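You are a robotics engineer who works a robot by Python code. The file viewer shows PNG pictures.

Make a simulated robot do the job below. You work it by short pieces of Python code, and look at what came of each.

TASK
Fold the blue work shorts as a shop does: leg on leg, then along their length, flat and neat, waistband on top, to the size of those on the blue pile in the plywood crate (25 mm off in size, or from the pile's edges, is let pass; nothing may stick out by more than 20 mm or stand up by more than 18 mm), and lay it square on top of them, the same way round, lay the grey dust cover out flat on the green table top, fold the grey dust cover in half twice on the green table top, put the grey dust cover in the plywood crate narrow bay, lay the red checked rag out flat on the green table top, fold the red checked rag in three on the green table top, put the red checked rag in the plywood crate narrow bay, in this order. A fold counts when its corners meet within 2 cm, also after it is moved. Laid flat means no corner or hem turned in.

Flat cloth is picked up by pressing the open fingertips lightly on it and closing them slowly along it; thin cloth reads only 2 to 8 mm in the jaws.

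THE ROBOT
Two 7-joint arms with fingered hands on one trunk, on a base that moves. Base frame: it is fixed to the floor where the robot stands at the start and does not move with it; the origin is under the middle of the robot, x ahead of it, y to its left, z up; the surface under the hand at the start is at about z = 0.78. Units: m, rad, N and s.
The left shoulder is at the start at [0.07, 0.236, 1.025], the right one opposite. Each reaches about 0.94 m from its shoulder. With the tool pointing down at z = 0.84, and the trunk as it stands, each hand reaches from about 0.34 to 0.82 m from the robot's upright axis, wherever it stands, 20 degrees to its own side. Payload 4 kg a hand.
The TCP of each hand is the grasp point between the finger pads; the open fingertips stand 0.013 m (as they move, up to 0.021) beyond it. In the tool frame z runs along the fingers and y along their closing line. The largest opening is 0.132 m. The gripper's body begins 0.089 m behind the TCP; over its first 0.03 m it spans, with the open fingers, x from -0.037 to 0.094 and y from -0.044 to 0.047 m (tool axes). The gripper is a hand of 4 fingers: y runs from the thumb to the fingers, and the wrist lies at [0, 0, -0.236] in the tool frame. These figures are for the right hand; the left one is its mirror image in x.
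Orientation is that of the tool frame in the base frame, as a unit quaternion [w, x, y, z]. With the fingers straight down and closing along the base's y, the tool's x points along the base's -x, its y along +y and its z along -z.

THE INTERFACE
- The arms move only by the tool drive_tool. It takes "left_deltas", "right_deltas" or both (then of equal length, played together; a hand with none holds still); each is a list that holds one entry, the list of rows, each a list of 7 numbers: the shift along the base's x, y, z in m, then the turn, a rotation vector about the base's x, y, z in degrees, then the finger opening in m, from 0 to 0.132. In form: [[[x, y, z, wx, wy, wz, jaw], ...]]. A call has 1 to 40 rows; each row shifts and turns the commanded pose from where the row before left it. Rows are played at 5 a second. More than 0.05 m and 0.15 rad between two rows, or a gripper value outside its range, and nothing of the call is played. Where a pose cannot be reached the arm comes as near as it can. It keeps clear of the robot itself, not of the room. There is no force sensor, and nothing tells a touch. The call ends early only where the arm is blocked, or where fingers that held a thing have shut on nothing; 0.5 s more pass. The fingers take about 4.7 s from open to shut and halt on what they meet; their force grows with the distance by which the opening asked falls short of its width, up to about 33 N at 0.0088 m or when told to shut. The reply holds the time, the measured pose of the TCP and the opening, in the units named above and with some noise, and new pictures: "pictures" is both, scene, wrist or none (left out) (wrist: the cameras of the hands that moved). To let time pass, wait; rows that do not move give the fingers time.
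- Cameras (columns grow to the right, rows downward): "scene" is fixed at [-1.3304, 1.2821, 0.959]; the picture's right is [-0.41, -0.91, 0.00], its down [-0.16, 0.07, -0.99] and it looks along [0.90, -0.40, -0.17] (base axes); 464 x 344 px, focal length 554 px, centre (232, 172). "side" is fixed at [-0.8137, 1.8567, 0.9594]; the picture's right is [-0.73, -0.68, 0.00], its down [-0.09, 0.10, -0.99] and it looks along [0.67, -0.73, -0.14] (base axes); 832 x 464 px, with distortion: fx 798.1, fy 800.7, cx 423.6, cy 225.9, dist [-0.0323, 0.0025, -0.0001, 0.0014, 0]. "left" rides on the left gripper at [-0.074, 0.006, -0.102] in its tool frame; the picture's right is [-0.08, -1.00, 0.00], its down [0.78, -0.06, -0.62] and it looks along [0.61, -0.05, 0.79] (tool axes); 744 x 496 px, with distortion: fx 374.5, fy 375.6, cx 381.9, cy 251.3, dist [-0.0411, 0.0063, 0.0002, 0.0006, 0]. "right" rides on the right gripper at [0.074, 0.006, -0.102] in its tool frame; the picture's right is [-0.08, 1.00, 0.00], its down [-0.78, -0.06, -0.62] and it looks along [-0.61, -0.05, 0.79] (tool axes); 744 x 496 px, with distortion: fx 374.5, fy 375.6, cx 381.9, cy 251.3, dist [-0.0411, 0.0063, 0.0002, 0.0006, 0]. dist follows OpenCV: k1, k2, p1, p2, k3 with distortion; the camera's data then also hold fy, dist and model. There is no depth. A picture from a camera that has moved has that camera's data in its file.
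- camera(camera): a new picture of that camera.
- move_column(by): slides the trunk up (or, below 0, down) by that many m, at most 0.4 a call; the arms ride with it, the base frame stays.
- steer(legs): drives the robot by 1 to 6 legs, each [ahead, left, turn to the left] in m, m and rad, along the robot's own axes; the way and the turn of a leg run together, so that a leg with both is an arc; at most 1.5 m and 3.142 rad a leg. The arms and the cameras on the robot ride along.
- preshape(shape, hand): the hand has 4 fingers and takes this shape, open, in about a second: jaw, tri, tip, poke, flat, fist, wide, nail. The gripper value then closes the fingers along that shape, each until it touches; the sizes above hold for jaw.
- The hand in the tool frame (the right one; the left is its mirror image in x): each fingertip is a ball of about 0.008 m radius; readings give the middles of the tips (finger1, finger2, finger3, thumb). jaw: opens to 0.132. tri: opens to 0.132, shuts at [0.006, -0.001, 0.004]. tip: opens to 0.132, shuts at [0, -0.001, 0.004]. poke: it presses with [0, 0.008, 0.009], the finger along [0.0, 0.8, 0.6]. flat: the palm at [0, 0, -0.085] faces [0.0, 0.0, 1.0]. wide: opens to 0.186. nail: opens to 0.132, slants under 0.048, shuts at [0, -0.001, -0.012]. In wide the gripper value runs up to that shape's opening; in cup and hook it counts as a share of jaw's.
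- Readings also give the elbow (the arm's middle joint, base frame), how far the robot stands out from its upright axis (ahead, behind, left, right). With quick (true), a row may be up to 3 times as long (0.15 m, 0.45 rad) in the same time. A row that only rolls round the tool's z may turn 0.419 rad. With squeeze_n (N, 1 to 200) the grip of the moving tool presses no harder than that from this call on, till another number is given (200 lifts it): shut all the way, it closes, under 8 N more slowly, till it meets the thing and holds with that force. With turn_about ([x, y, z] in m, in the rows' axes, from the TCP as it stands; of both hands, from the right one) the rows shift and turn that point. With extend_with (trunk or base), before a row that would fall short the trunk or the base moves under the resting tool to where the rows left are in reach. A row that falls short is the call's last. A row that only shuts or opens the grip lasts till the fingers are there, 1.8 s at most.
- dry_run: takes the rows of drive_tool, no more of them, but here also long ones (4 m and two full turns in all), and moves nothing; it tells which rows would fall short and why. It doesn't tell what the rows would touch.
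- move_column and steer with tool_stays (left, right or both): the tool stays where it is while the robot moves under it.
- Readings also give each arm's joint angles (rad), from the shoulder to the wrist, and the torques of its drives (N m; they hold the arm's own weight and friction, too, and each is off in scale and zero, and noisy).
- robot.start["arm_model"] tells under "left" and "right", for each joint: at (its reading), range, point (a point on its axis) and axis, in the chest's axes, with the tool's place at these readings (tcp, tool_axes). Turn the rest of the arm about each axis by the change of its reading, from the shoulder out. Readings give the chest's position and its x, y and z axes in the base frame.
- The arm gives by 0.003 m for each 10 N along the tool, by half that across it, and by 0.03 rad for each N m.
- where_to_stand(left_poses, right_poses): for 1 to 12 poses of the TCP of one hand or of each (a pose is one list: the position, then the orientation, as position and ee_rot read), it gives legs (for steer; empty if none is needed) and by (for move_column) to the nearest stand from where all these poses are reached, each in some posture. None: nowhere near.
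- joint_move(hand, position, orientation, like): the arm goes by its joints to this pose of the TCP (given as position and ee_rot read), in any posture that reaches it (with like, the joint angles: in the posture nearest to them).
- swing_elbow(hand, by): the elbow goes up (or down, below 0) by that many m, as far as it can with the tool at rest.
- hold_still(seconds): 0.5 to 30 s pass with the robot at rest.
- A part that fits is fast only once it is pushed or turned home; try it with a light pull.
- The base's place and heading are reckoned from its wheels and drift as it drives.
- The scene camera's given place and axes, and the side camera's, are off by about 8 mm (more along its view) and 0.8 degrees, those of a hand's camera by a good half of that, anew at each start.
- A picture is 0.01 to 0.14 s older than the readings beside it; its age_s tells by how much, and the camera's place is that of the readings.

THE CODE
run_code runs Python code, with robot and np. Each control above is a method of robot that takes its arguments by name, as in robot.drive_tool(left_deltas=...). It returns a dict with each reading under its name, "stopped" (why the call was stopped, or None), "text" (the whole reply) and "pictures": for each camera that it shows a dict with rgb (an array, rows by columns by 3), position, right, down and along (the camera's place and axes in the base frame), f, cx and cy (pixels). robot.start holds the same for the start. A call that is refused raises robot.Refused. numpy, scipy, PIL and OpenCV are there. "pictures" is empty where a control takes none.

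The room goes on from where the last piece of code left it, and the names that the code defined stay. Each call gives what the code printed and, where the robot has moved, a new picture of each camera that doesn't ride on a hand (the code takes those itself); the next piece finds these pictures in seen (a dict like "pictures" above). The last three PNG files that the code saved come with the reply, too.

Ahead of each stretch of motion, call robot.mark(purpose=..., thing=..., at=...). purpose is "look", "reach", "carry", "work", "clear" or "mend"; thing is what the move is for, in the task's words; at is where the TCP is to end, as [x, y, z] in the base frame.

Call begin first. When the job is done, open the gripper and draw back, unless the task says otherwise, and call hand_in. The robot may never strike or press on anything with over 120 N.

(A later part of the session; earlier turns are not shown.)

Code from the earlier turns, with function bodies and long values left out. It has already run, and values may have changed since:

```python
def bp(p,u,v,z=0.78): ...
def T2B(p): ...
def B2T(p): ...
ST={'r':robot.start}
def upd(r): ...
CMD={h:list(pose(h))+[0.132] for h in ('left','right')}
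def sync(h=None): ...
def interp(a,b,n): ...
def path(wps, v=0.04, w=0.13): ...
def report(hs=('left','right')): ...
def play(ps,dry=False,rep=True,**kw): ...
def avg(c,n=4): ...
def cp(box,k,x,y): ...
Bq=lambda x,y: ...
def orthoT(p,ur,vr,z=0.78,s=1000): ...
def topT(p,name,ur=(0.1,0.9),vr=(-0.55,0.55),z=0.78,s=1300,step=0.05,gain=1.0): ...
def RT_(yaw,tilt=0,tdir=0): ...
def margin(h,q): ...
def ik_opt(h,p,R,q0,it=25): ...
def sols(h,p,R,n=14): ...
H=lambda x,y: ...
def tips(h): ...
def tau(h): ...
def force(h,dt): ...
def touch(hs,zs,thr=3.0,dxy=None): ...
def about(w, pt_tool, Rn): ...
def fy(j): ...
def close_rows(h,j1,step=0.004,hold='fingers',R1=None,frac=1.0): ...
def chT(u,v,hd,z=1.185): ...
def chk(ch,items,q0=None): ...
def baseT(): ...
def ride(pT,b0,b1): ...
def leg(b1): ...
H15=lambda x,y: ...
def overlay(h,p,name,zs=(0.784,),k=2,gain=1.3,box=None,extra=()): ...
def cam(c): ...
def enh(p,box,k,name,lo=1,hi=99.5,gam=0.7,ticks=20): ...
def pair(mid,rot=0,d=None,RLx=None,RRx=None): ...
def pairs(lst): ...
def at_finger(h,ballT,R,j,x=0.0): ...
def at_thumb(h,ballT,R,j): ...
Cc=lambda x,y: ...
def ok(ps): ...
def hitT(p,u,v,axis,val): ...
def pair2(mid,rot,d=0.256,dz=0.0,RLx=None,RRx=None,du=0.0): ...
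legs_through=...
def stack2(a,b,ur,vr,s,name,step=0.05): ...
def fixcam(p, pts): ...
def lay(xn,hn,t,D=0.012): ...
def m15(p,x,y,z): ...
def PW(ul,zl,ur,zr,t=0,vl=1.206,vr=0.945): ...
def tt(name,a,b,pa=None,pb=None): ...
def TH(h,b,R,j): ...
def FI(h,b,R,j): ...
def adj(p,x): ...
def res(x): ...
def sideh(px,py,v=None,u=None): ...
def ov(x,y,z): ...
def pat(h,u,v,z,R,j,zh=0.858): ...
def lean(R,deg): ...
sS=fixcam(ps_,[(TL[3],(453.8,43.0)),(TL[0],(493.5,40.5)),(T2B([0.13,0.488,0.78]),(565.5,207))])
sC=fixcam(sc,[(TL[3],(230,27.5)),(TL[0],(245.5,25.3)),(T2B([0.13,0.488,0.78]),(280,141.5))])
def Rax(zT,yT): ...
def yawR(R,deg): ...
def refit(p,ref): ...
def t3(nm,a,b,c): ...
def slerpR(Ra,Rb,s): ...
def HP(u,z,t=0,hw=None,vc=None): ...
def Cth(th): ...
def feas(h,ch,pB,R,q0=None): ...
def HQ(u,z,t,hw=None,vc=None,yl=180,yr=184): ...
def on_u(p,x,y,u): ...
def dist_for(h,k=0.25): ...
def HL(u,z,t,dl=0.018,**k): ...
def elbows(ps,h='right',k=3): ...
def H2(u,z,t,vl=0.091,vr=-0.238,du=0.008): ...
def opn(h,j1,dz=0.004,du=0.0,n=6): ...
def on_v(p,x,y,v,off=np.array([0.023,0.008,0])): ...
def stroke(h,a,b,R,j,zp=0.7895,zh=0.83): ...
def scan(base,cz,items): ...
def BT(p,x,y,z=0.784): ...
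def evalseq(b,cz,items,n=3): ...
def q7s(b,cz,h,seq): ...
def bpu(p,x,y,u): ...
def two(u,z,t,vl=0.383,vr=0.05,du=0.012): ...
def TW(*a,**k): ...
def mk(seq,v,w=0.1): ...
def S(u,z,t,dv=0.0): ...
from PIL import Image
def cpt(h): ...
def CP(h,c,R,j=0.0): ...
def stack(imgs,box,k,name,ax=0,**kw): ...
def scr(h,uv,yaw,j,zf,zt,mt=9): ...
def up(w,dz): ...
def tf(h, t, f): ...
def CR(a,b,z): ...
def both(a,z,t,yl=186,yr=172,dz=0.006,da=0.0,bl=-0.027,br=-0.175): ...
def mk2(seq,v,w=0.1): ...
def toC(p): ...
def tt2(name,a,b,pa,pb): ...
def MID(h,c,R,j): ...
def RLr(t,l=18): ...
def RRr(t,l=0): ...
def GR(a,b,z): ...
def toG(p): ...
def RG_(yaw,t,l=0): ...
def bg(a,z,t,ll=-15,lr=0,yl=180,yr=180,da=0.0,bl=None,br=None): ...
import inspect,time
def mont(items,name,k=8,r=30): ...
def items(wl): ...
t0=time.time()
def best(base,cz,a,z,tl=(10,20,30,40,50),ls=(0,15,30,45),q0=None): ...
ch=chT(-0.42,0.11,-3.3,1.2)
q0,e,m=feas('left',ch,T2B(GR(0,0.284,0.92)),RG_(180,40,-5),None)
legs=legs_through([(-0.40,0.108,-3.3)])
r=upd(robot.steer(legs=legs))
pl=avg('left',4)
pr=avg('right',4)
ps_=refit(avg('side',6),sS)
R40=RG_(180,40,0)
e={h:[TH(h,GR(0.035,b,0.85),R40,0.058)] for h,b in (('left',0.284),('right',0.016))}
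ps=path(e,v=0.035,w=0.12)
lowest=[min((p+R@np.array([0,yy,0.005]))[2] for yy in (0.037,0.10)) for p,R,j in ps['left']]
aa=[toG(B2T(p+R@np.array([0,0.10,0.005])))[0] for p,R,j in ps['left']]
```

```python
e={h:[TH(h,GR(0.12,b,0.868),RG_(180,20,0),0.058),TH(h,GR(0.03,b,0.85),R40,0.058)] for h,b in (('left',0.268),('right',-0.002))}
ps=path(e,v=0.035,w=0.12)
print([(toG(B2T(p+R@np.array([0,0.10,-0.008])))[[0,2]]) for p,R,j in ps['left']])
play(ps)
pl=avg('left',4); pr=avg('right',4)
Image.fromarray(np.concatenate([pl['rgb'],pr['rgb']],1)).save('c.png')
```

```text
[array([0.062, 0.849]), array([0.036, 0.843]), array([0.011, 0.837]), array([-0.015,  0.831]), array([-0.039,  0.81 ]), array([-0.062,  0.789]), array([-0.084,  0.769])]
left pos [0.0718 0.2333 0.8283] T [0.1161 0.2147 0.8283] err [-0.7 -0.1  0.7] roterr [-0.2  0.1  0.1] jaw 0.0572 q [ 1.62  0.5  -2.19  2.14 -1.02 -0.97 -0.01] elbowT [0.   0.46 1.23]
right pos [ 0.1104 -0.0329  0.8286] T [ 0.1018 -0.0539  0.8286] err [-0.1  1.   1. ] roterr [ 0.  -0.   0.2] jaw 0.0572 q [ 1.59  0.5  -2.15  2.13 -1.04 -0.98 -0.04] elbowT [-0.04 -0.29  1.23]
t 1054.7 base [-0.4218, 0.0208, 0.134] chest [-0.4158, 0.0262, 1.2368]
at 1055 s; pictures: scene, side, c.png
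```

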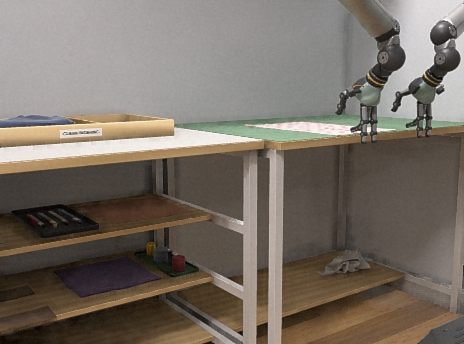

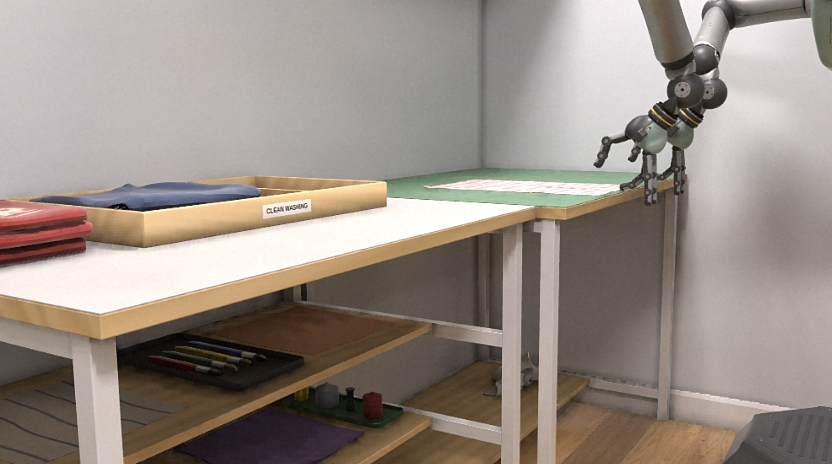

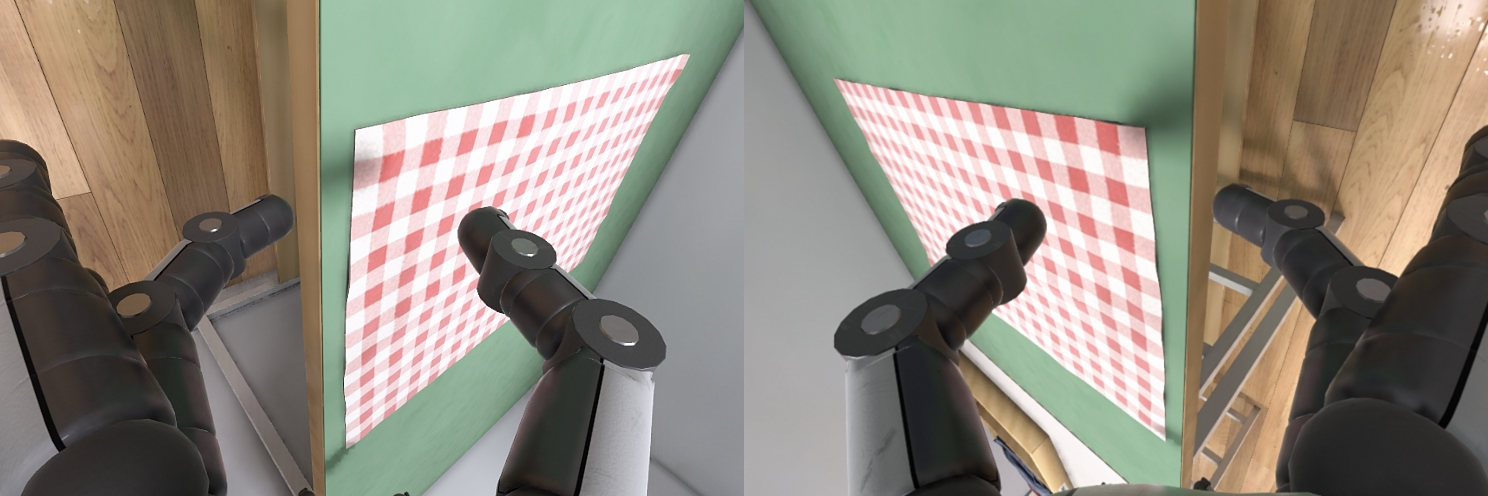

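```python
def edgepts(p,ys,x0,x1,left):
    o=[]
    for y in ys:
        row=p['rgb'][y-2:y+3,x0:x1].astype(float).mean(0); g=row[:,1]-row[:,0]
        idx=np.where(g>3)[0]
        x=(idx[0] if left else idx[-1])+x0+(-0.5 if left else 0.5)
        o.append((x,y))
    return o
eL=edgepts(pl,(20,70,120,200,280,350),300,335,True); eR=edgepts(pr,(20,70,150,220,280,350),430,470,False)
print(eL,eR)
for z in (0.78,):
    print('L',[toG(B2T(bp(pl,x,y,z)))[:2] for x,y in eL]); print('R',[toG(B2T(bp(pr,x,y,z)))[:2] for x,y in eR])
print('NL',toG(B2T(bp(pl,355.5,129,0.781))),'NR',toG(B2T(bp(pr,400.5,128,0.781))))
X=tt('NL',(355.5,129),(421,441)); print(toG(B2T(X))); X=tt('NR',(347,448),(400.5,128)); print(toG(B2T(X)))
print('FL',toG(B2T(bp(pl,689,54,0.785))),'FR',toG(B2T(bp(pr,90,79,0.781))))
mont([(pl,(340,129)),(pr,(425,128)),(pl,(340,448)),(pr,(425,441))],'a.png',k=5,r=36)
for h in CMD: print(h,[toG(t) for t in tips(h)])
```

```text
[(np.float64(319.5), 20), (np.float64(319.5), 70), (np.float64(319.5), 120), (np.float64(320.5), 200), (np.float64(320.5), 280), (np.float64(321.5), 350)] [(np.float64(451.5), 20), (np.float64(449.5), 70), (np.float64(447.5), 150), (np.float64(445.5), 220), (np.float64(443.5), 280), (np.float64(441.5), 350)]
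L [array([0.005, 0.324]), array([0.005, 0.308]), array([0.005, 0.29 ]), array([0.004, 0.255]), array([0.003, 0.207]), array([0.003, 0.15 ])]
R [array([ 0.003, -0.055]), array([ 0.003, -0.039]), array([ 0.003, -0.008]), array([0.002, 0.026]), array([0.002, 0.063]), array([0.002, 0.122])]
NL [0.021 0.284 0.781] NR [ 0.026 -0.014  0.781]
NL [0.144 0.227 0.775] [array([-3. , -0.2]), array([-1.4,  0. ])]
[0.024 0.282 0.775]
NR [ 0.129 -0.068  0.781] [array([0., 0.]), array([0., 0.])]
[ 0.026 -0.014  0.781]
FL [0.449 0.296 0.785] FR [0.474 0.004 0.781]
left [array([-0.137,  0.29 ,  0.773]), array([-0.073,  0.279,  0.801]), array([-0.129,  0.244,  0.772]), array([-0.016,  0.29 ,  0.85 ])]
right [array([-0.075, -0.019,  0.773]), array([-0.019,  0.017,  0.801]), array([-0.083,  0.026,  0.772]), array([0.036, 0.027, 0.85 ])]
at 1055 s; pictures: a.png
```

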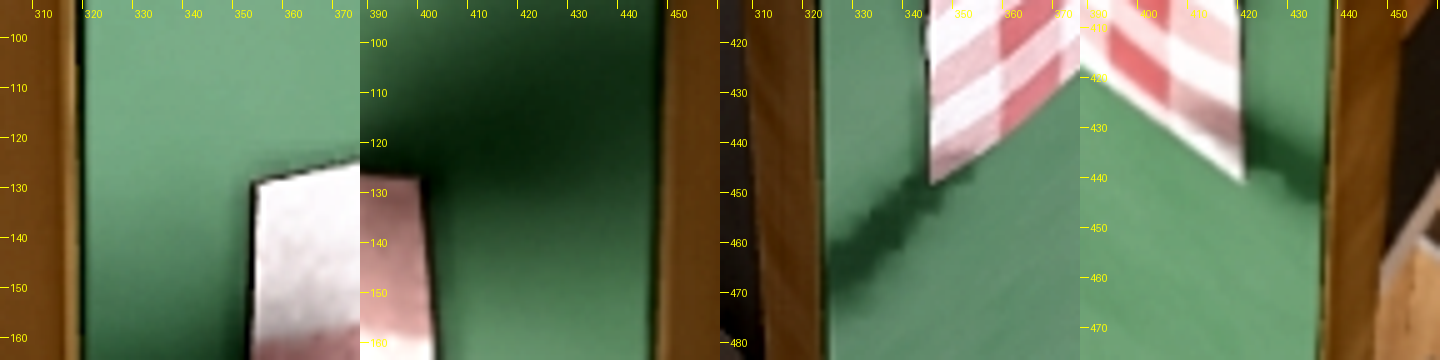

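```python
bb={'left':0.269,'right':0.001}
e={h:[TH(h,GR(0.046,bb[h],0.815),R40,0.068),TH(h,GR(0.051,bb[h],0.7965),R40,0.068)] for h in bb}
ps=path(e,v=[0.015,0.008],w=0.12)
play(ps)
for h in CMD: print(h,[toG(B2T(t)) for t in ST['r'][h+'_fingertips']])
z0={h:CMD[h][0][2] for h in CMD}; print(z0)
touch(['left','right'],[round(z0['left']-d,4) for d in (0.004,0.0065)],thr=2.5)
```

```text
left pos [0.0885 0.2367 0.7713] T [0.1332 0.2148 0.7713] err [-0.9 -0.1  0.4] roterr [-0.2  0.1  0.3] jaw 0.0673 q [ 1.48  0.53 -2.22  1.99 -0.73 -1.01 -0.33] elbowT [-0.    0.47  1.19]
right pos [ 0.1268 -0.027   0.7717] T [ 0.1191 -0.0513  0.7717] err [-0.3  1.5  0.8] roterr [-0.1 -0.1  0.1] jaw 0.0677 q [ 1.48  0.5  -2.2   1.98 -0.76 -1.01 -0.31] elbowT [-0.05 -0.29  1.19]
t 1056.5 base [-0.4218, 0.0208, 0.134] chest [-0.4159, 0.0262, 1.2364]
left [array([-0.116,  0.151, -0.012]), array([-0.101,  0.089,  0.004]), array([-0.07 ,  0.146, -0.012]), array([-0.112,  0.005,  0.003])]
right [array([-0.07 ,  0.145, -0.013]), array([-0.1  ,  0.089,  0.005]), array([-0.115,  0.151, -0.012]), array([-0.113,  0.005,  0.004])]
{'left': np.float64(0.7708985007247087), 'right': np.float64(0.7708985007247087)}
left cmd 0.7669 z 0.7676 F [-1.4  1.   2.1] tipz [-0.0125  0.0041 -0.0123  0.0028] jaw 0.0673
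right cmd 0.7669 z 0.7678 F [-2.7 -2.1  4.1] tipz [-0.0126  0.005  -0.0115  0.0036] jaw 0.0677
left cmd 0.7644 z 0.7653 F [0.  0.4 2.5] tipz [-0.0125  0.0041 -0.0123  0.0038] jaw 0.0679
at 1058 s; pictures: scene, side
```

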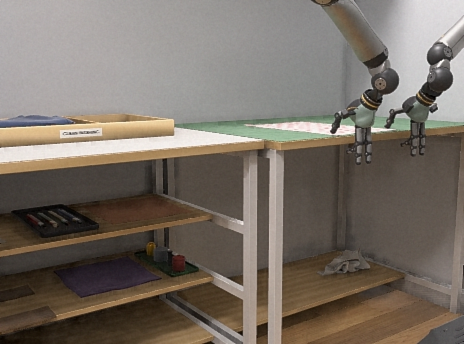

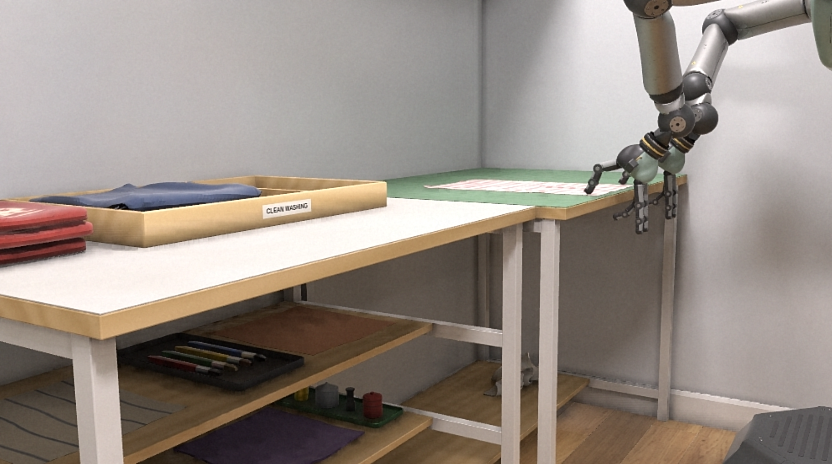

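```python
def tg(): 
    for h in CMD: print(h,[list(map(float,np.round(np.r_[toG(B2T(t))[:2],t[2]],4))) for t in np.array(tips(h))[[1,3]]],ST['r'][h+'_gripper_width'],np.round(ST['r'][h+'_fingertips'][3],4))
tg()
pl=avg('left',3); pr=avg('right',3)
Image.fromarray(np.concatenate([pl['rgb'],pr['rgb']],1)).save('c.png')
mont([(pl,(470,215)),(pr,(290,215))],'a.png',k=4,r=80)
```

```text
left [[-0.016, 0.268, 0.7351], [0.051, 0.269, 0.7912]] 0.0679 [ 0.0004 -0.0449  0.0038]
right [[-0.015, 0.001, 0.7364], [0.05, 0.002, 0.7925]] 0.0677 [ 0.     -0.043   0.0036]
at 1058 s; pictures: c.png, a.png
```

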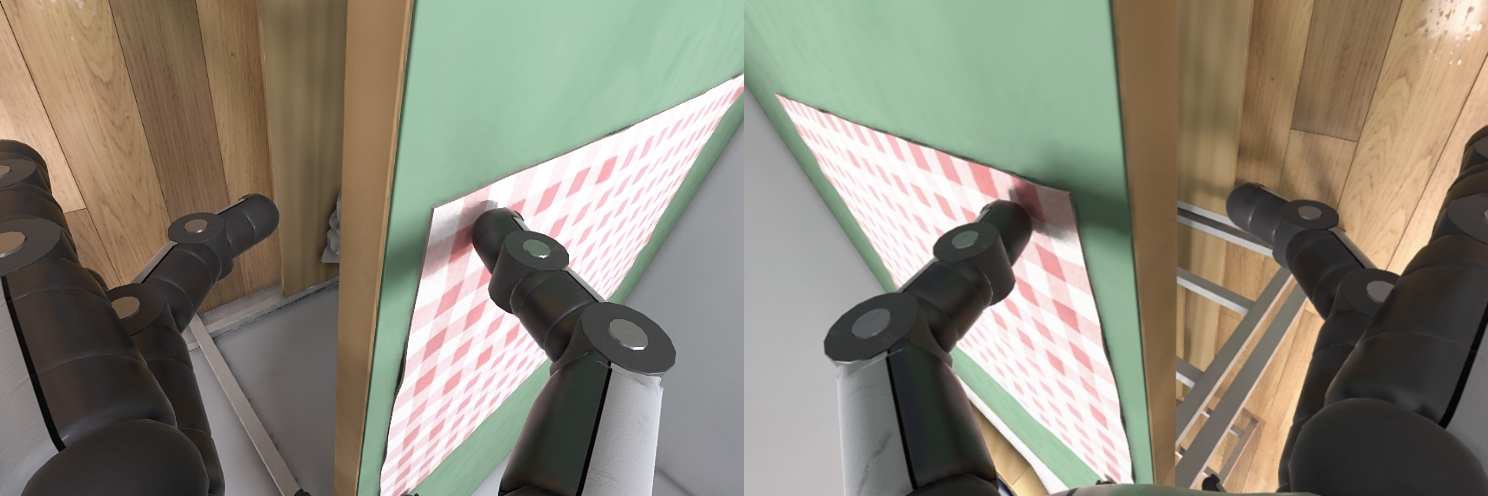

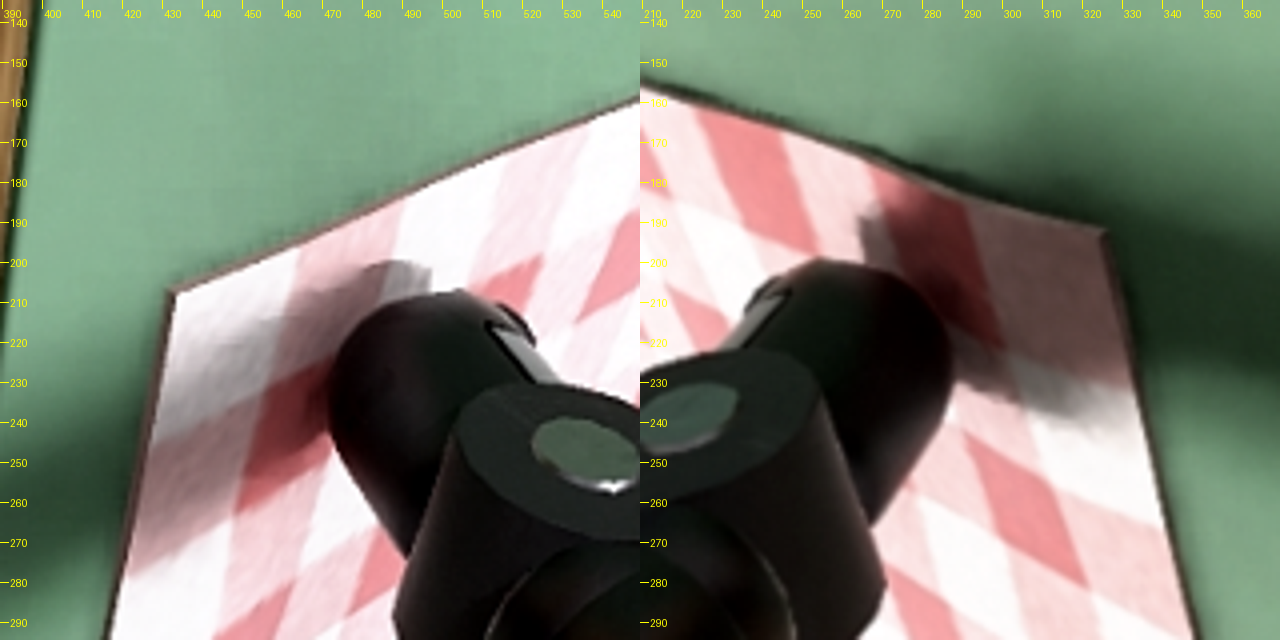

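```python
robot.mark(purpose='work',thing='red checked rag',at=list(map(float,T2B(GR(-0.02,0.269,0.765)))))
dA=T2B(GR(1,0,0))-T2B(GR(0,0,0))
def sh(w,da=0,dz=0,db=0): return (w[0]+da*dA+db*np.array([-dA[1],dA[0],0])+np.array([0,0,dz]),w[1],w[2])
e={'left':[sh(CMD['left'],0,-0.0005),sh(CMD['left'],-0.015,-0.0005)],'right':[sh(CMD['right'],0,-0.002),sh(CMD['right'],-0.017,-0.002)]}
play(path(e,v=[0.005,0.006]),rep=False); tg()
pl=avg('left',2); pr=avg('right',2)
mont([(pl,(470,215)),(pr,(290,215))],'a.png',k=4,r=80)
```

```text
left [[-0.03, 0.269, 0.7343], [0.036, 0.269, 0.7893]] 0.0689 [-0.0002 -0.044   0.0044]
right [[-0.031, 0.002, 0.7346], [0.034, 0.002, 0.7908]] 0.0684 [ 0.0004 -0.0433  0.0038]
at 1059 s; pictures: scene, side, a.png
```

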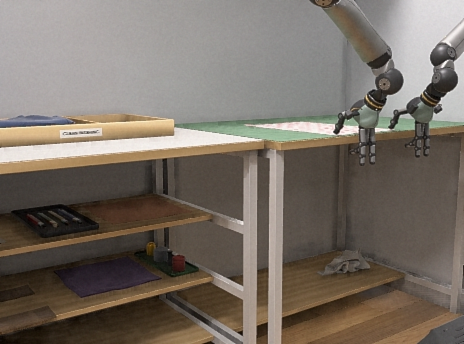

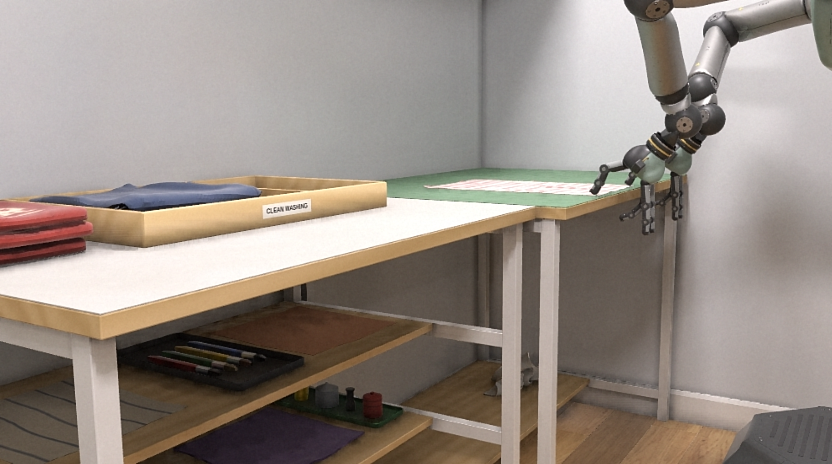

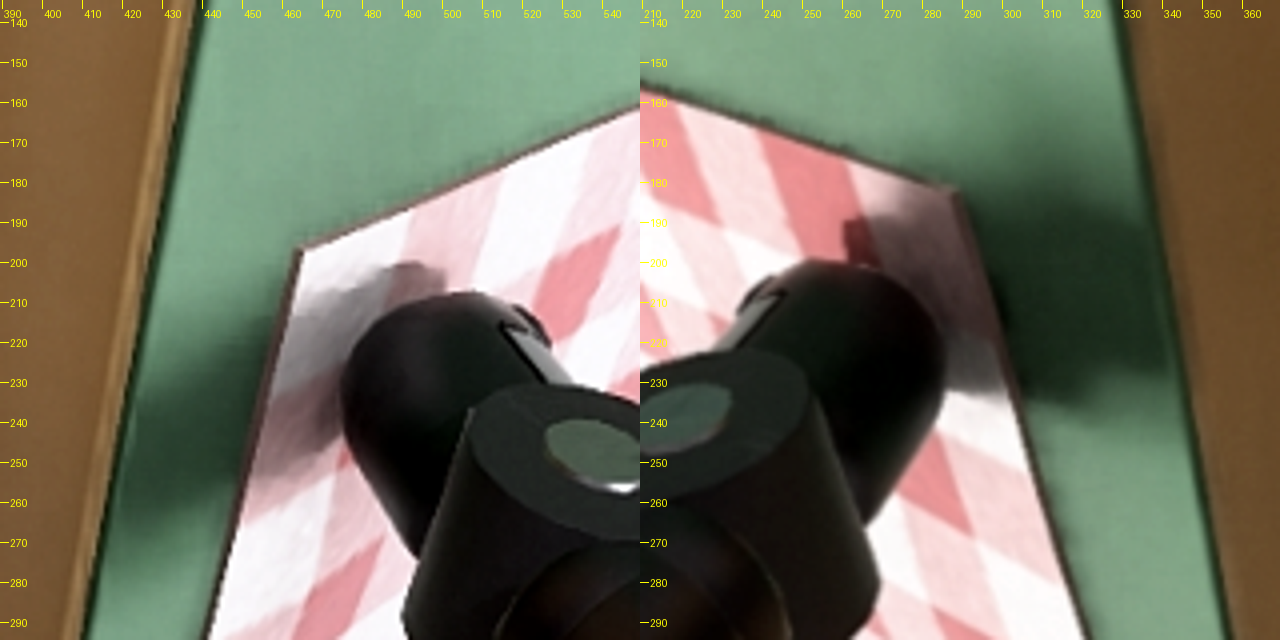

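```python
robot.mark(purpose='mend',thing='red checked rag',at=list(map(float,T2B(GR(0.02,0.269,0.76)))))
e={'left':[sh(CMD['left'],0.008,0.004),sh(CMD['left'],0.016,0.003)],'right':[sh(CMD['right'],0.009,0.004),sh(CMD['right'],0.019,0.002)]}
play(path(e,v=[0.009,0.009]),rep=False); tg()
print({h:CMD[h][0][2] for h in CMD})
touch(['left','right'],[0.7635,0.761,0.759],thr=6); tg()
pl=avg('left',2); pr=avg('right',2)
mont([(pl,(470,215)),(pr,(290,215))],'a.png',k=4,r=80)
```

```text
left [[-0.015, 0.268, 0.7372], [0.051, 0.268, 0.7929]] 0.0682 [ 0.0005 -0.0441  0.0036]
right [[-0.012, 0.001, 0.7364], [0.053, 0.002, 0.7925]] 0.0682 [ 0.0004 -0.0433  0.0038]
{'left': np.float64(0.7669), 'right': np.float64(0.7669)}
left cmd 0.7635 z 0.7647 F [-0.5  1.8  2.3] tipz [-0.0125  0.0041 -0.0123  0.0036] jaw 0.0686
right cmd 0.7635 z 0.7647 F [-1.  -1.8  3.8] tipz [-0.0126  0.005  -0.0115  0.0038] jaw 0.0686
left cmd 0.761 z 0.7635 F [-2.1  1.9  5.8] tipz [-0.0125  0.0041 -0.0123  0.0039] jaw 0.0691
right cmd 0.761 z 0.764 F [-3.  -1.6  7. ] tipz [-0.0126  0.005  -0.0115  0.0041] jaw 0.0691
left cmd 0.759 z 0.7626 F [-1.   3.   7.2] tipz [-0.0125  0.0041 -0.0123  0.0037] jaw 0.0691
left [[-0.014, 0.269, 0.732], [0.052, 0.269, 0.7892]] 0.0691 [ 0.0002 -0.0452  0.0037]
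right [[-0.012, 0.001, 0.7326], [0.053, 0.001, 0.7908]] 0.0686 [ 0.0011 -0.0448  0.003 ]
at 1062 s; pictures: scene, side, a.png
```

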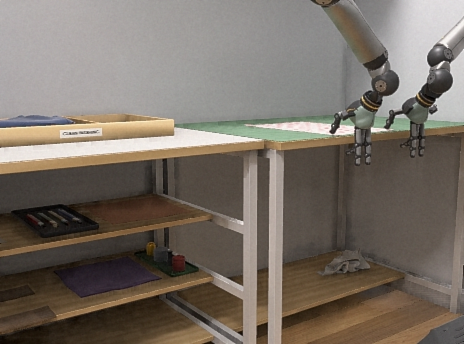

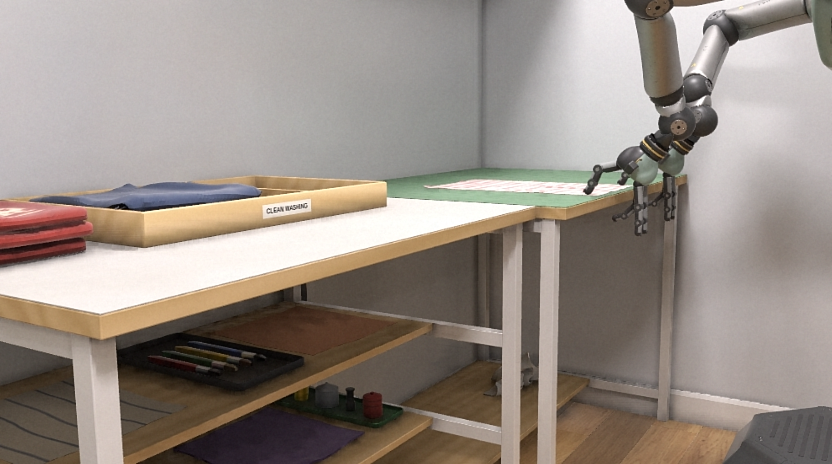

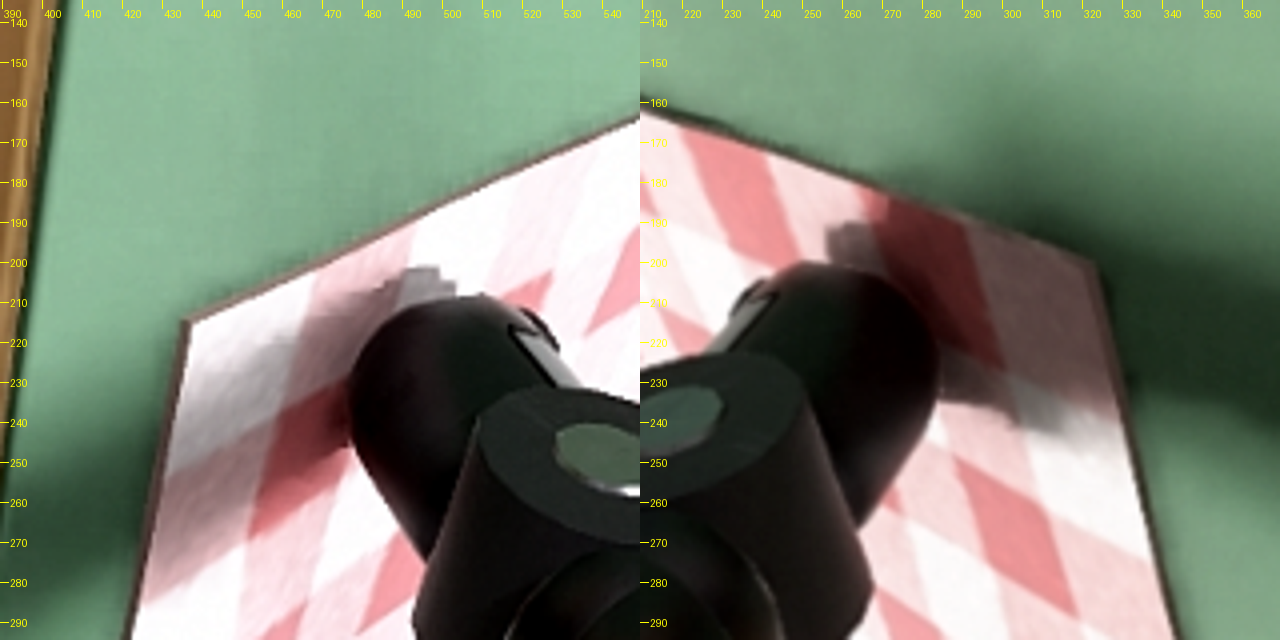

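```python
import linecache
ks=[k for k in linecache.cache if 'code' in k.lower() or k.startswith('<')]
print(len(ks),ks[:5],ks[-3:])
```

```text
403 ['code0', 'code1', 'code2', 'code3', 'code4'] ['code400', 'code401', 'code402']
at 1062 s; pictures: none, as the robot has not moved
```

```python
src={int(k[4:]):''.join(linecache.cache[k][2]) for k in ks if k.startswith('code')}
for i,s in src.items():
    if 'touch(' in s and i<395:
        L=[l.strip()[:170] for l in s.split('\n') if any(w in l for w in ('touch(','mark(','RT_(','scr('))]
        print(i,L[:5])
```

```text
17 ['def touch(hs,zs,thr=3.0,dxy=None):', "touch(['left','right'],[0.794,0.792,0.790,0.788,0.786],dxy={'left':T2B([0.002,0,0]),'right':T2B([0.002,0,0])})"]
28 ["robot.mark(purpose='mend',thing='blue work shorts, pleat in the upper leg',at=T2B([0.36,0.03,0.797]).tolist())", "touch(['left'],[0.801,0.798,0.796,0.794,0.792],thr=1.8)"]
34 ["touch(['left','right'],[0.799,0.796,0.794,0.792,0.790,0.788],thr=3.0)"]
36 ["robot.mark(purpose='mend',thing='blue work shorts, outer seam of the lower leg',at=CMD['right'][0].tolist())", "touch(['right'],[0.796,0.793,0.791,0.789,0.787],thr=8.0)"]
48 ["touch(['left'],[z0-0.003,z0-0.005,z0-0.007,z0-0.009],thr=2.0)"]
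85 ['Rs=RT_(180,2.5,0)   # fingers point slightly away -> finger side (near) lower?', "Rs=RT_(180,2.5,180); print('y axis',B2T(Rs[:,1]),'z',B2T(Rs[:,2]))", "touch(['left'],[z0-0.005,z0-0.008,z0-0.011,z0-0.013,z0-0.015],thr=4.0)"]
90 ['Rd=RT_(180,18,0)', "touch(['left'],[z0-0.005,z0-0.008,z0-0.011,z0-0.013,z0-0.015],thr=3.5)"]
94 ['robot.mark(purpose="mend",thing="blue work shorts",at=list(T2B([0.767,1.168,0.837])))', 'Rd=RT_(180,18,0)', "touch(['left','right'],[z0-0.004,z0-0.007,z0-0.009],thr=4.0)"]
101 ["touch(['right'],[z0-0.003,z0-0.006,z0-0.008,z0-0.010],thr=3.0)"]
103 ["touch(['left'],[z0-0.004,z0-0.006],thr=3.0)"]
115 ['RB=lean(RT_(183,3,180),9)', "touch(['right'],[z0-0.004,z0-0.007,z0-0.009],thr=2.5)"]
164 ["touch(['left'],[0.792,0.7905,0.789],thr=3.0)"]
202 ['Rb=RT_(180,0.5,0)', "robot.mark(purpose='work',thing='grey dust cover',at=list(T2B(tl_+[0.80])))", "touch(['left','right'],[z0-0.002,z0-0.0035,z0-0.005,z0-0.0065],thr=3.0)"]
318 ["touch(['right'],[p[2]-0.0015,p[2]-0.003,p[2]-0.0045],thr=2.0)"]
324 ["touch(['right'],[0.8005,0.7988,0.7975],thr=1.6)"]
at 1062 s; pictures: none, as the robot has not moved
```

```python
ps_=refit(avg('side',10),sS)
enh(ps_,(570,140,670,240),9,'a.png',gam=0.6,ticks=10)
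pl=avg('left',8); pr=avg('right',8)
enh(pl,(450,180,590,320),7,'b.png',gam=0.45,ticks=10)
```

```text
at 1062 s; pictures: a.png, b.png
```

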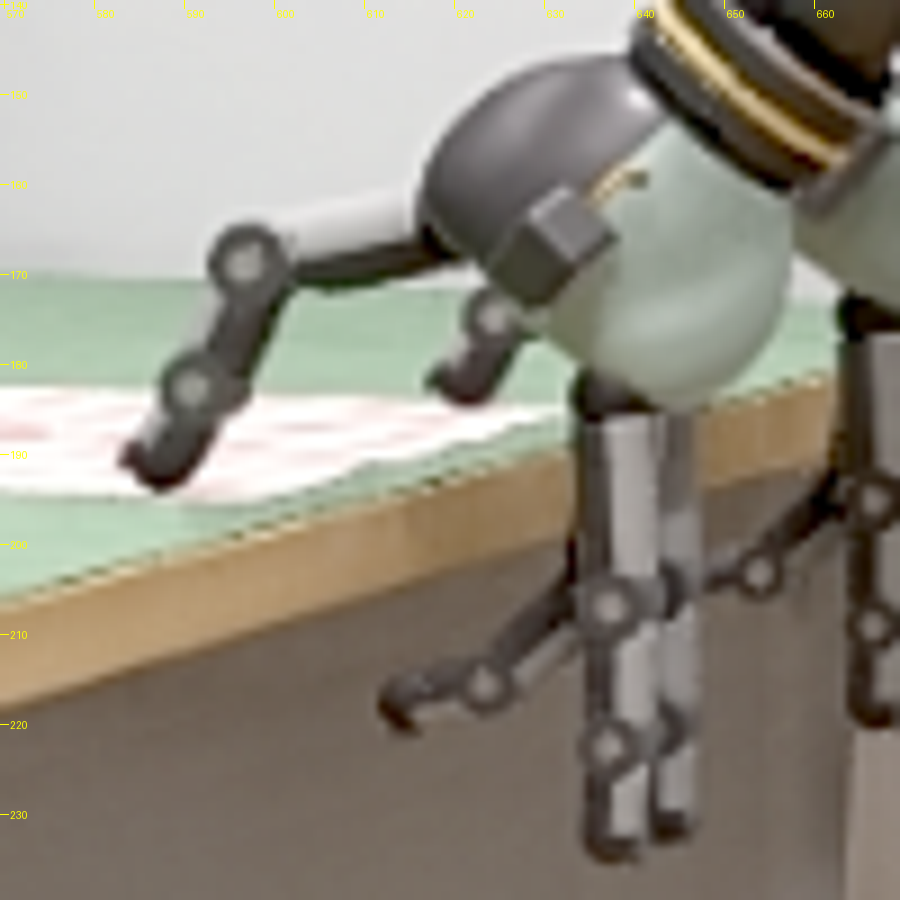

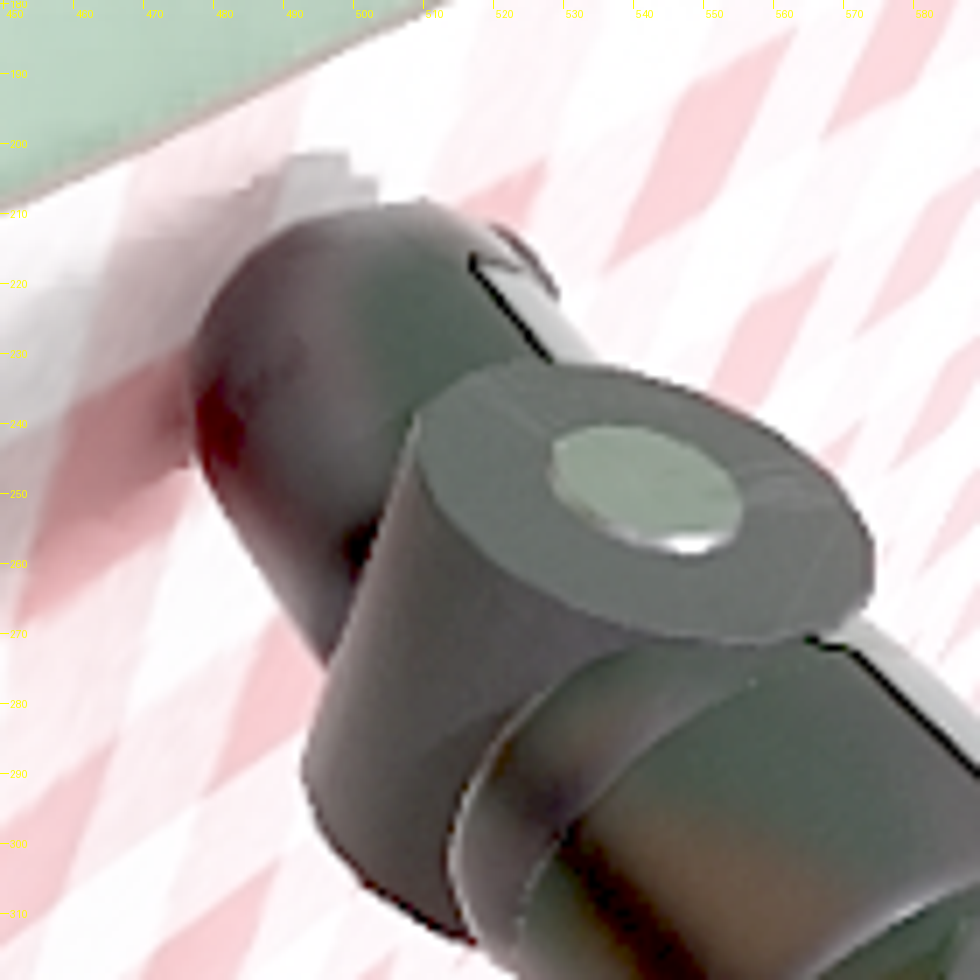

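```python
robot.mark(purpose='work',thing='red checked rag',at=list(map(float,T2B(GR(-0.02,0.269,0.76)))))
pl0,pr0=pl,pr
e={'left':[sh(CMD['left'],-0.010,0.0005)],'right':[sh(CMD['right'],-0.011,-0.0005)]}
play(path(e,v=0.003),rep=False); tg()
pl=avg('left',2); pr=avg('right',2)
mont([(pl,(470,215)),(pr,(290,215))],'a.png',k=4,r=80)
```

```text
left [[-0.021, 0.268, 0.7327], [0.045, 0.269, 0.7905]] 0.0689 [-0.0001 -0.0456  0.0033]
right [[-0.021, 0.002, 0.7322], [0.045, 0.002, 0.7897]] 0.0691 [-0.0002 -0.0449  0.0042]
at 1064 s; pictures: scene, side, a.png
```

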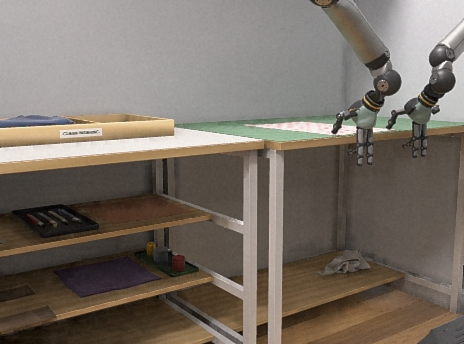

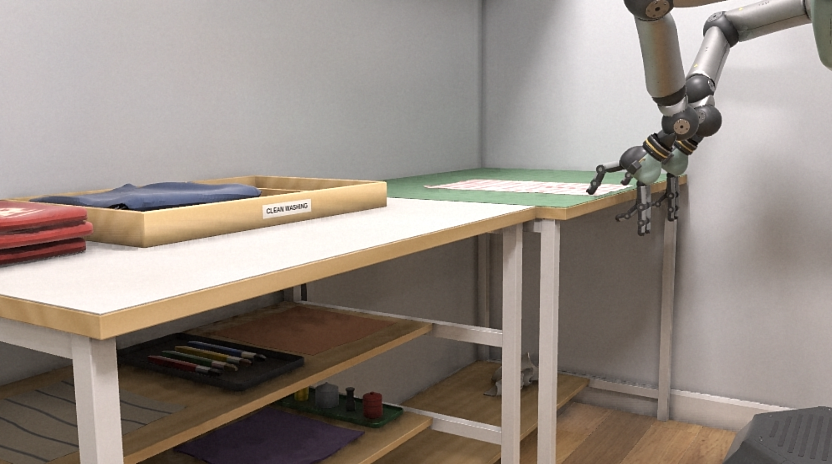

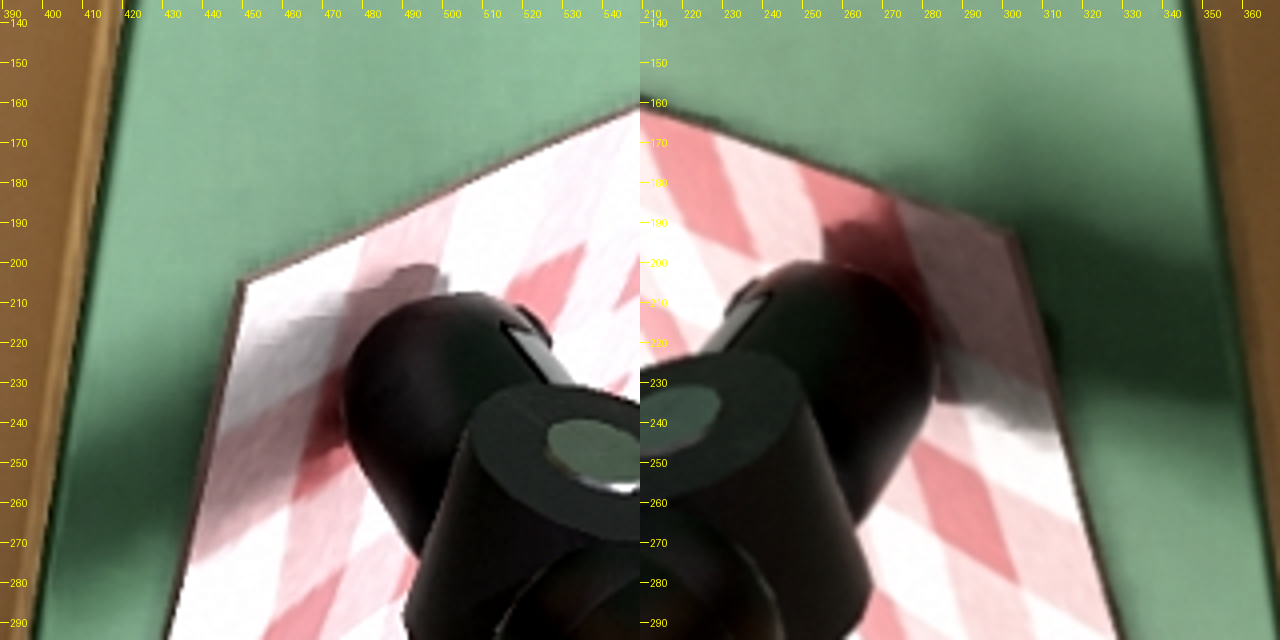

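```python
print('NL',toG(B2T(bp(pl,450.5,204.5,0.781))),'NR',toG(B2T(bp(pr,303,191.5,0.781))))
print('before NL',toG(B2T(bp(pl0,436.5,214,0.781))),'NR',toG(B2T(bp(pr0,323,199.5,0.781))))
for i in list(range(17,23))+list(range(156,163))+list(range(181,196)): print('#',i); print(src[i][:520].strip())
```

```text
60
for (x,y) in [(596,0),(540,62),(480,122),(420,172),(365,223),(345,245)]:
    print((x,y),[B2T(bp(pl,x,y,z)).round(3) for z in (0.783,0.787)])
topT(pl,'t.png',ur=(0.42,0.65),vr=(-0.22,0.02),z=0.784,s=4000,step=0.02,gain=1.5)
enh(pl,(440,0,620,150),6,'a.png',lo=20,hi=99.5,gam=1.0)
ps_=refit(avg('side',8),sS); enh(ps_,(430,145,650,200),5,'c.png',lo=0.5,hi=99.9,gam=1.3)
# 161
RLq=RT_(182,2.5,182)
robot.mark(purpose='mend',thing='grey dust cover',at=list(T2B([0.725,0.125,0.845])))
play(path({'left':[FI('left',[0.508,-0.157,0.812],RS,0.012),FI('left',[0.52,-0.09,0.885],RT_(140,10,320),0.03)]},v=[0.012,0.04]),rep=False)
upd(robot.preshape(shape='tip',hand='left')); CMD['left'][2]=0.132
ps=path({'left':[(T2B([0.62,0.06,0.89]),RT_(170,3,200),0.085),(T2B([0.728,0.125,0.845]),RLq,0.045)]},v=0.025)
if ok(ps): play(ps)
pl=avg('left',6); pr=avg('right',5)
show(pl,'l.png',1); show(pr,'r.png',1)
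to
# 162
pP=[0.739,0.134,0.7945]
robot.mark(purpose='mend',thing='grey dust cover',at=list(T2B(pP)))
go(left=[(T2B([0.738,0.133,0.815]),RLq,0.03),(T2B(pP),RLq,0.026)],v=[0.015,0.008])
print([B2T(t).round(4) for t in tips('left')])
pl=avg('left',6)
crop(pl,'l.png',(260,110,500,300),4,1.5)
# 181
RLw=RT_(180,6,180)
wl=[TH('left',[0.216,0.091,0.7915],RLw,0.03),TH('left',[0.186,0.092,0.7905],RLw,0.032),TH('left',[0.180,0.092,0.81],RLw,0.034),(T2B([0.21,0.08,0.91]),RT_(180,12,0),0.04)]
pR=B2T(CMD['right'][0])
wr=[(T2B(pR+[0,0,0.01]),RRn,0.03),(T2B(pR+[0,0,0.03]),RRn,0.032),(T2B(pR+[0.005,0,0.05]),RRn,0.034),(T2B([0.21,-0.235,0.91]),RT_(180,12,0),0.04)]
robot.mark(purpose='work',thing='grey dust cover',at=list(wl[1][0]))
ps=path({'left':wl,'right':wr},v=[0.005,0.008,0.01,0.03])
el=elbows(ps); print(el)
if el.mi
# 182
pl=avg('left',8); pr=avg('right',8)
topT(pl,'a.png',ur=(0.1,0.85),vr=(-0.35,0.25),z=0.783,s=1200)
topT(pr,'b.png',ur=(0.1,0.85),vr=(-0.35,0.25),z=0.783,s=1200)
tt('NL',(250,79),(470,405),pl,pr); tt('NR',(311,405),(476,74),pl,pr)
ps_=refit(avg('side',10),sS); enh(ps_,(440,160,650,200),6,'c.png',lo=0.5,hi=99.9,gam=2.0)
# 183
upd(robot.hold_still(seconds=2))
pl=avg('left',10); pr=avg('right',10)
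enh(pl,(630,280,744,380),8,'a.png',lo=1,hi=99.7,gam=1.0)
enh(pr,(0,250,140,380),7,'b.png',lo=1,hi=99.7,gam=1.0)
enh(pr,(0,60,260,160),4,'c.png',lo=1,hi=99.7,gam=1.0)
print(B2T(pl['position']),B2T(pr['position']))
# 184
RLn=RT_(181,2.5,181); RRn=RT_(181,2.5,181)
pLn=np.array([0.187,0.088,0.797]); pRn=np.array([0.205,-0.2435,0.797])
robot.mark(purpose='reach',thing='grey dust cover',at=list(T2B(pLn)))
go(left=[(T2B(pLn+[0,0,0.03]),RLn,0.027),(T2B(pLn),RLn,0.024)],right=[(T2B(pRn+[0,0,0.03]),RRn,0.027),(T2B(pRn),RRn,0.024)],v=[0.03,0.012])
pl=avg('left',4); pr=avg('right',4)
crop(pl,'l.png',(260,110,500,300),4,1.2); crop(pr,'r.png',(260,110,500,300),4,1.2)
print([B2T(t).round(4) for t in tips('left')]);print([B2T(t).round(4) for t i
# 185
rows=[(T2B([0.2085,-0.2435,0.7945]),RRn,0.024),(T2B([0.2085,-0.2435,0.792]),RRn,0.024)]
t0=tau('right'); play({'right':rows},rep=False); print(force('right',tau('right')-t0).round(1),ST['r']['right_gripper_width'],ST['r']['left_gripper_width'])
CMD['left'][2]=0.0
rows=close_rows('right',0.0,step=0.004,hold='none')
rows=[(p+np.array([0,0,-0.001*(i+1)/len(rows)]),R,j) for i,(p,R,j) in enumerate(rows)]
play({'right':rows,'left':[tuple(CMD['left'])]*len(rows)})
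pl=avg('left',4); pr=avg('right',4)
crop(pl,'l.png',(260,1
# 186
sync(); CMD['left'][2]=0.0; CMD['right'][2]=0.02
p0=B2T(CMD['right'][0])
rows=[(T2B([0.2085,-0.2435,0.7925]),RRn,0.02)]+[(T2B([0.2085,-0.2435,0.7922-0.0003*i]),RRn,j) for i,j in enumerate([0.016,0.012,0.008,0.004,0.0])]
play({'right':rows})
print(ST['r']['left_gripper_width'],ST['r']['left_fingertips'],ST['r']['right_fingertips'])
pl=avg('left',3); pr=avg('right',3)
crop(pl,'l.png',(260,110,500,300),4,1.2); crop(pr,'r.png',(260,110,500,300),4,1.2)
# 187
RR0=RT_(181,0.3,181)
robot.mark(purpose='mend',thing='grey dust cover',at=list(T2B([0.207,-0.2435,0.797])))
wr=[(T2B([0.211,-0.2435,0.801]),RRn,0.006),(T2B([0.208,-0.2435,0.802]),RR0,0.022),(T2B([0.2075,-0.2435,0.800]),RR0,0.036)]
wl=[(T2B([0.187,0.088,0.803]),RLn,0.0),(T2B([0.188,0.088,0.812]),RLn,0.0),(T2B([0.189,0.088,0.82]),RLn,0.0)]
ps=path({'left':wl,'right':wr},v=0.003); print(len(ps['left']))
r=play(ps)
pl=avg('left',3); pr=avg('right',3)
crop(pl,'l.png',(260,110,500,300),4,1.2); crop(pr,'r.png',(260,110,50
# 188
CMD['right'][2]=0.036
t0=tau('right')
play({'right':[(T2B([0.2105,-0.2445,0.797]),RR0,0.037),(T2B([0.2105,-0.2445,0.7945]),RR0,0.038)]},rep=True); print(force('right',tau('right')-t0).round(1),ST['r']['right_fingertips'])
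rows=[(T2B([0.2105,-0.2445,0.7942-0.0001*i]),RR0,j) for i,j in enumerate([0.034,0.030,0.026,0.022,0.018,0.014,0.010,0.005,0.0])]
play({'right':rows}); print(ST['r']['right_fingertips'])
pr=avg('right',3); crop(pr,'r.png',(260,110,500,300),4,1.2)
# 189
RR1=RT_(181,1.2,1)
print(B2T(bp(pr,499,190,0.782)).round(4),B2T(bp(pr,470,290,0.782)).round(4),B2T(bp(pr,400,184,0.782)).round(4))
wr=[(T2B([0.209,-0.244,0.802]),RR0,0.006),(T2B([0.19,-0.243,0.803]),RR1,0.02),(T2B([0.178,-0.242,0.800]),RR1,0.029)]
play(path({'right':wr},v=0.005))
print([B2T(t).round(4) for t in tips('right')])
pr=avg('right',3); crop(pr,'r.png',(260,110,500,300),4,1.2)
# 190
RR1=RT_(181,2.0,1)
t0=tau('right')
play({'right':[(T2B([0.185,-0.2425,0.798]),RR1,0.03),(T2B([0.185,-0.2425,0.7955]),RR1,0.031),(T2B([0.185,-0.2425,0.7935]),RR1,0.032)]})
print(force('right',tau('right')-t0).round(1),ST['r']['right_fingertips'],[B2T(t).round(4) for t in tips('right')])
rows=close_rows('right',0.012,step=0.004,hold='fingers')
rows=[(p+np.array([0,0,-0.001*(i+1)/len(rows)]),R,j) for i,(p,R,j) in enumerate(rows)]
play({'right':rows}); print(ST['r']['right_fingertips'])
pr=cam('right'); crop(pr,'r.png'
# 191
pr=avg('right',8); enh(pr,(310,160,450,280),8,'r.png',lo=1,hi=99,gam=0.6)
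print(ST['r']['right_gripper_width'])
ps_=refit(avg('side',8),sS); enh(ps_,(570,150,690,200),8,'c.png',lo=0.5,hi=99.9,gam=1.0)
# 192
pr=avg('right',2)
tb=B2T(tips('right')[3]); print(tb)
RR2=RT_(181,3,181)
wr=[TH('right',[tb[0],tb[1],0.7900],RR2,0.026),TH('right',[0.165,-0.240,0.7900],RR2,0.038),TH('right',[0.128,-0.241,0.7900],RR2,0.042)]
wl=[(T2B([0.180,0.088,0.815]),RLn,0.0),(T2B([0.155,0.088,0.815]),RLn,0.0),(T2B([0.118,0.088,0.815]),RLn,0.0)]
robot.mark(purpose='mend',thing='grey dust cover',at=list(wr[-1][0]))
ps=path({'left':wl,'right':wr},v=0.007); el=elbows(ps); print(el,len(ps['left']))
if el.min()>-0.435 and ok(ps): play(ps)
print([B2
# 193
print(B2T(bp(pr,363,199,0.780)).round(4),B2T(bp(pr,375,201,0.781)).round(4),B2T(bp(pr,358,100,0.780)).round(4))
RR3=RT_(178,16,358)
wr=[TH('right',[0.1095,-0.2415,0.7900],RR2,0.046),TH('right',[0.1095,-0.2415,0.799],RR2,0.048),TH('right',[0.128,-0.237,0.794],RT_(178,12,358),0.05),FI('right',[0.075,-0.235,0.7735],RR3,0.05)]
wl=[(T2B([0.102,0.088,0.815]),RLn,0.0)]*4
ps=path({'left':wl,'right':wr},v=[0.007,0.006,0.008,0.008]); el=elbows(ps,k=2); print(el,len(ps['left']))
if el.min()>-0.45 and ok(ps): play(ps)
print([B
# 194
RR4=RT_(178,18.5,358)
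wr=[FI('right',[0.073,-0.2365,0.770],RT_(178,16,358),0.066),FI('right',[0.074,-0.2365,0.7625],RR4,0.08),FI('right',[0.093,-0.2365,0.7625],RR4,0.08),FI('right',[0.094,-0.2365,0.778],RT_(179,11,359),0.07),FI('right',[0.097,-0.2365,0.793],RT_(180,2,0),0.055)]
ps=path({'right':wr},v=0.006); el=elbows(ps,k=2); print(el,len(ps['right']))
if el.min()>-0.45 and ok(ps): play(ps)
print([B2T(t).round(4) for t in tips('right')])
pr=avg('right',3); crop(pr,'r.png',(260,110,520,320),4,1.0)
ps_=refit(avg('si
# 195
RR5=RT_(180,1.0,0)
wr=[FI('right',[0.102,-0.2375,0.7915],RR5,0.04),FI('right',[0.106,-0.238,0.7905],RR5,0.02),FI('right',[0.108,-0.238,0.790],RR5,0.008),FI('right',[0.108,-0.238,0.790],RR5,0.0)]
rows=[];cur=tuple(CMD['right'])
for w,n in zip(wr,(3,4,3,2)): rows+=interp(cur,w,n); cur=w
play({'right':rows}); print(ST['r']['right_fingertips'],[B2T(t).round(4) for t in tips('right')])
pr=avg('right',3); crop(pr,'r.png',(260,110,520,320),4,1.0)
at 1064 s; pictures: none, as the robot has not moved
```

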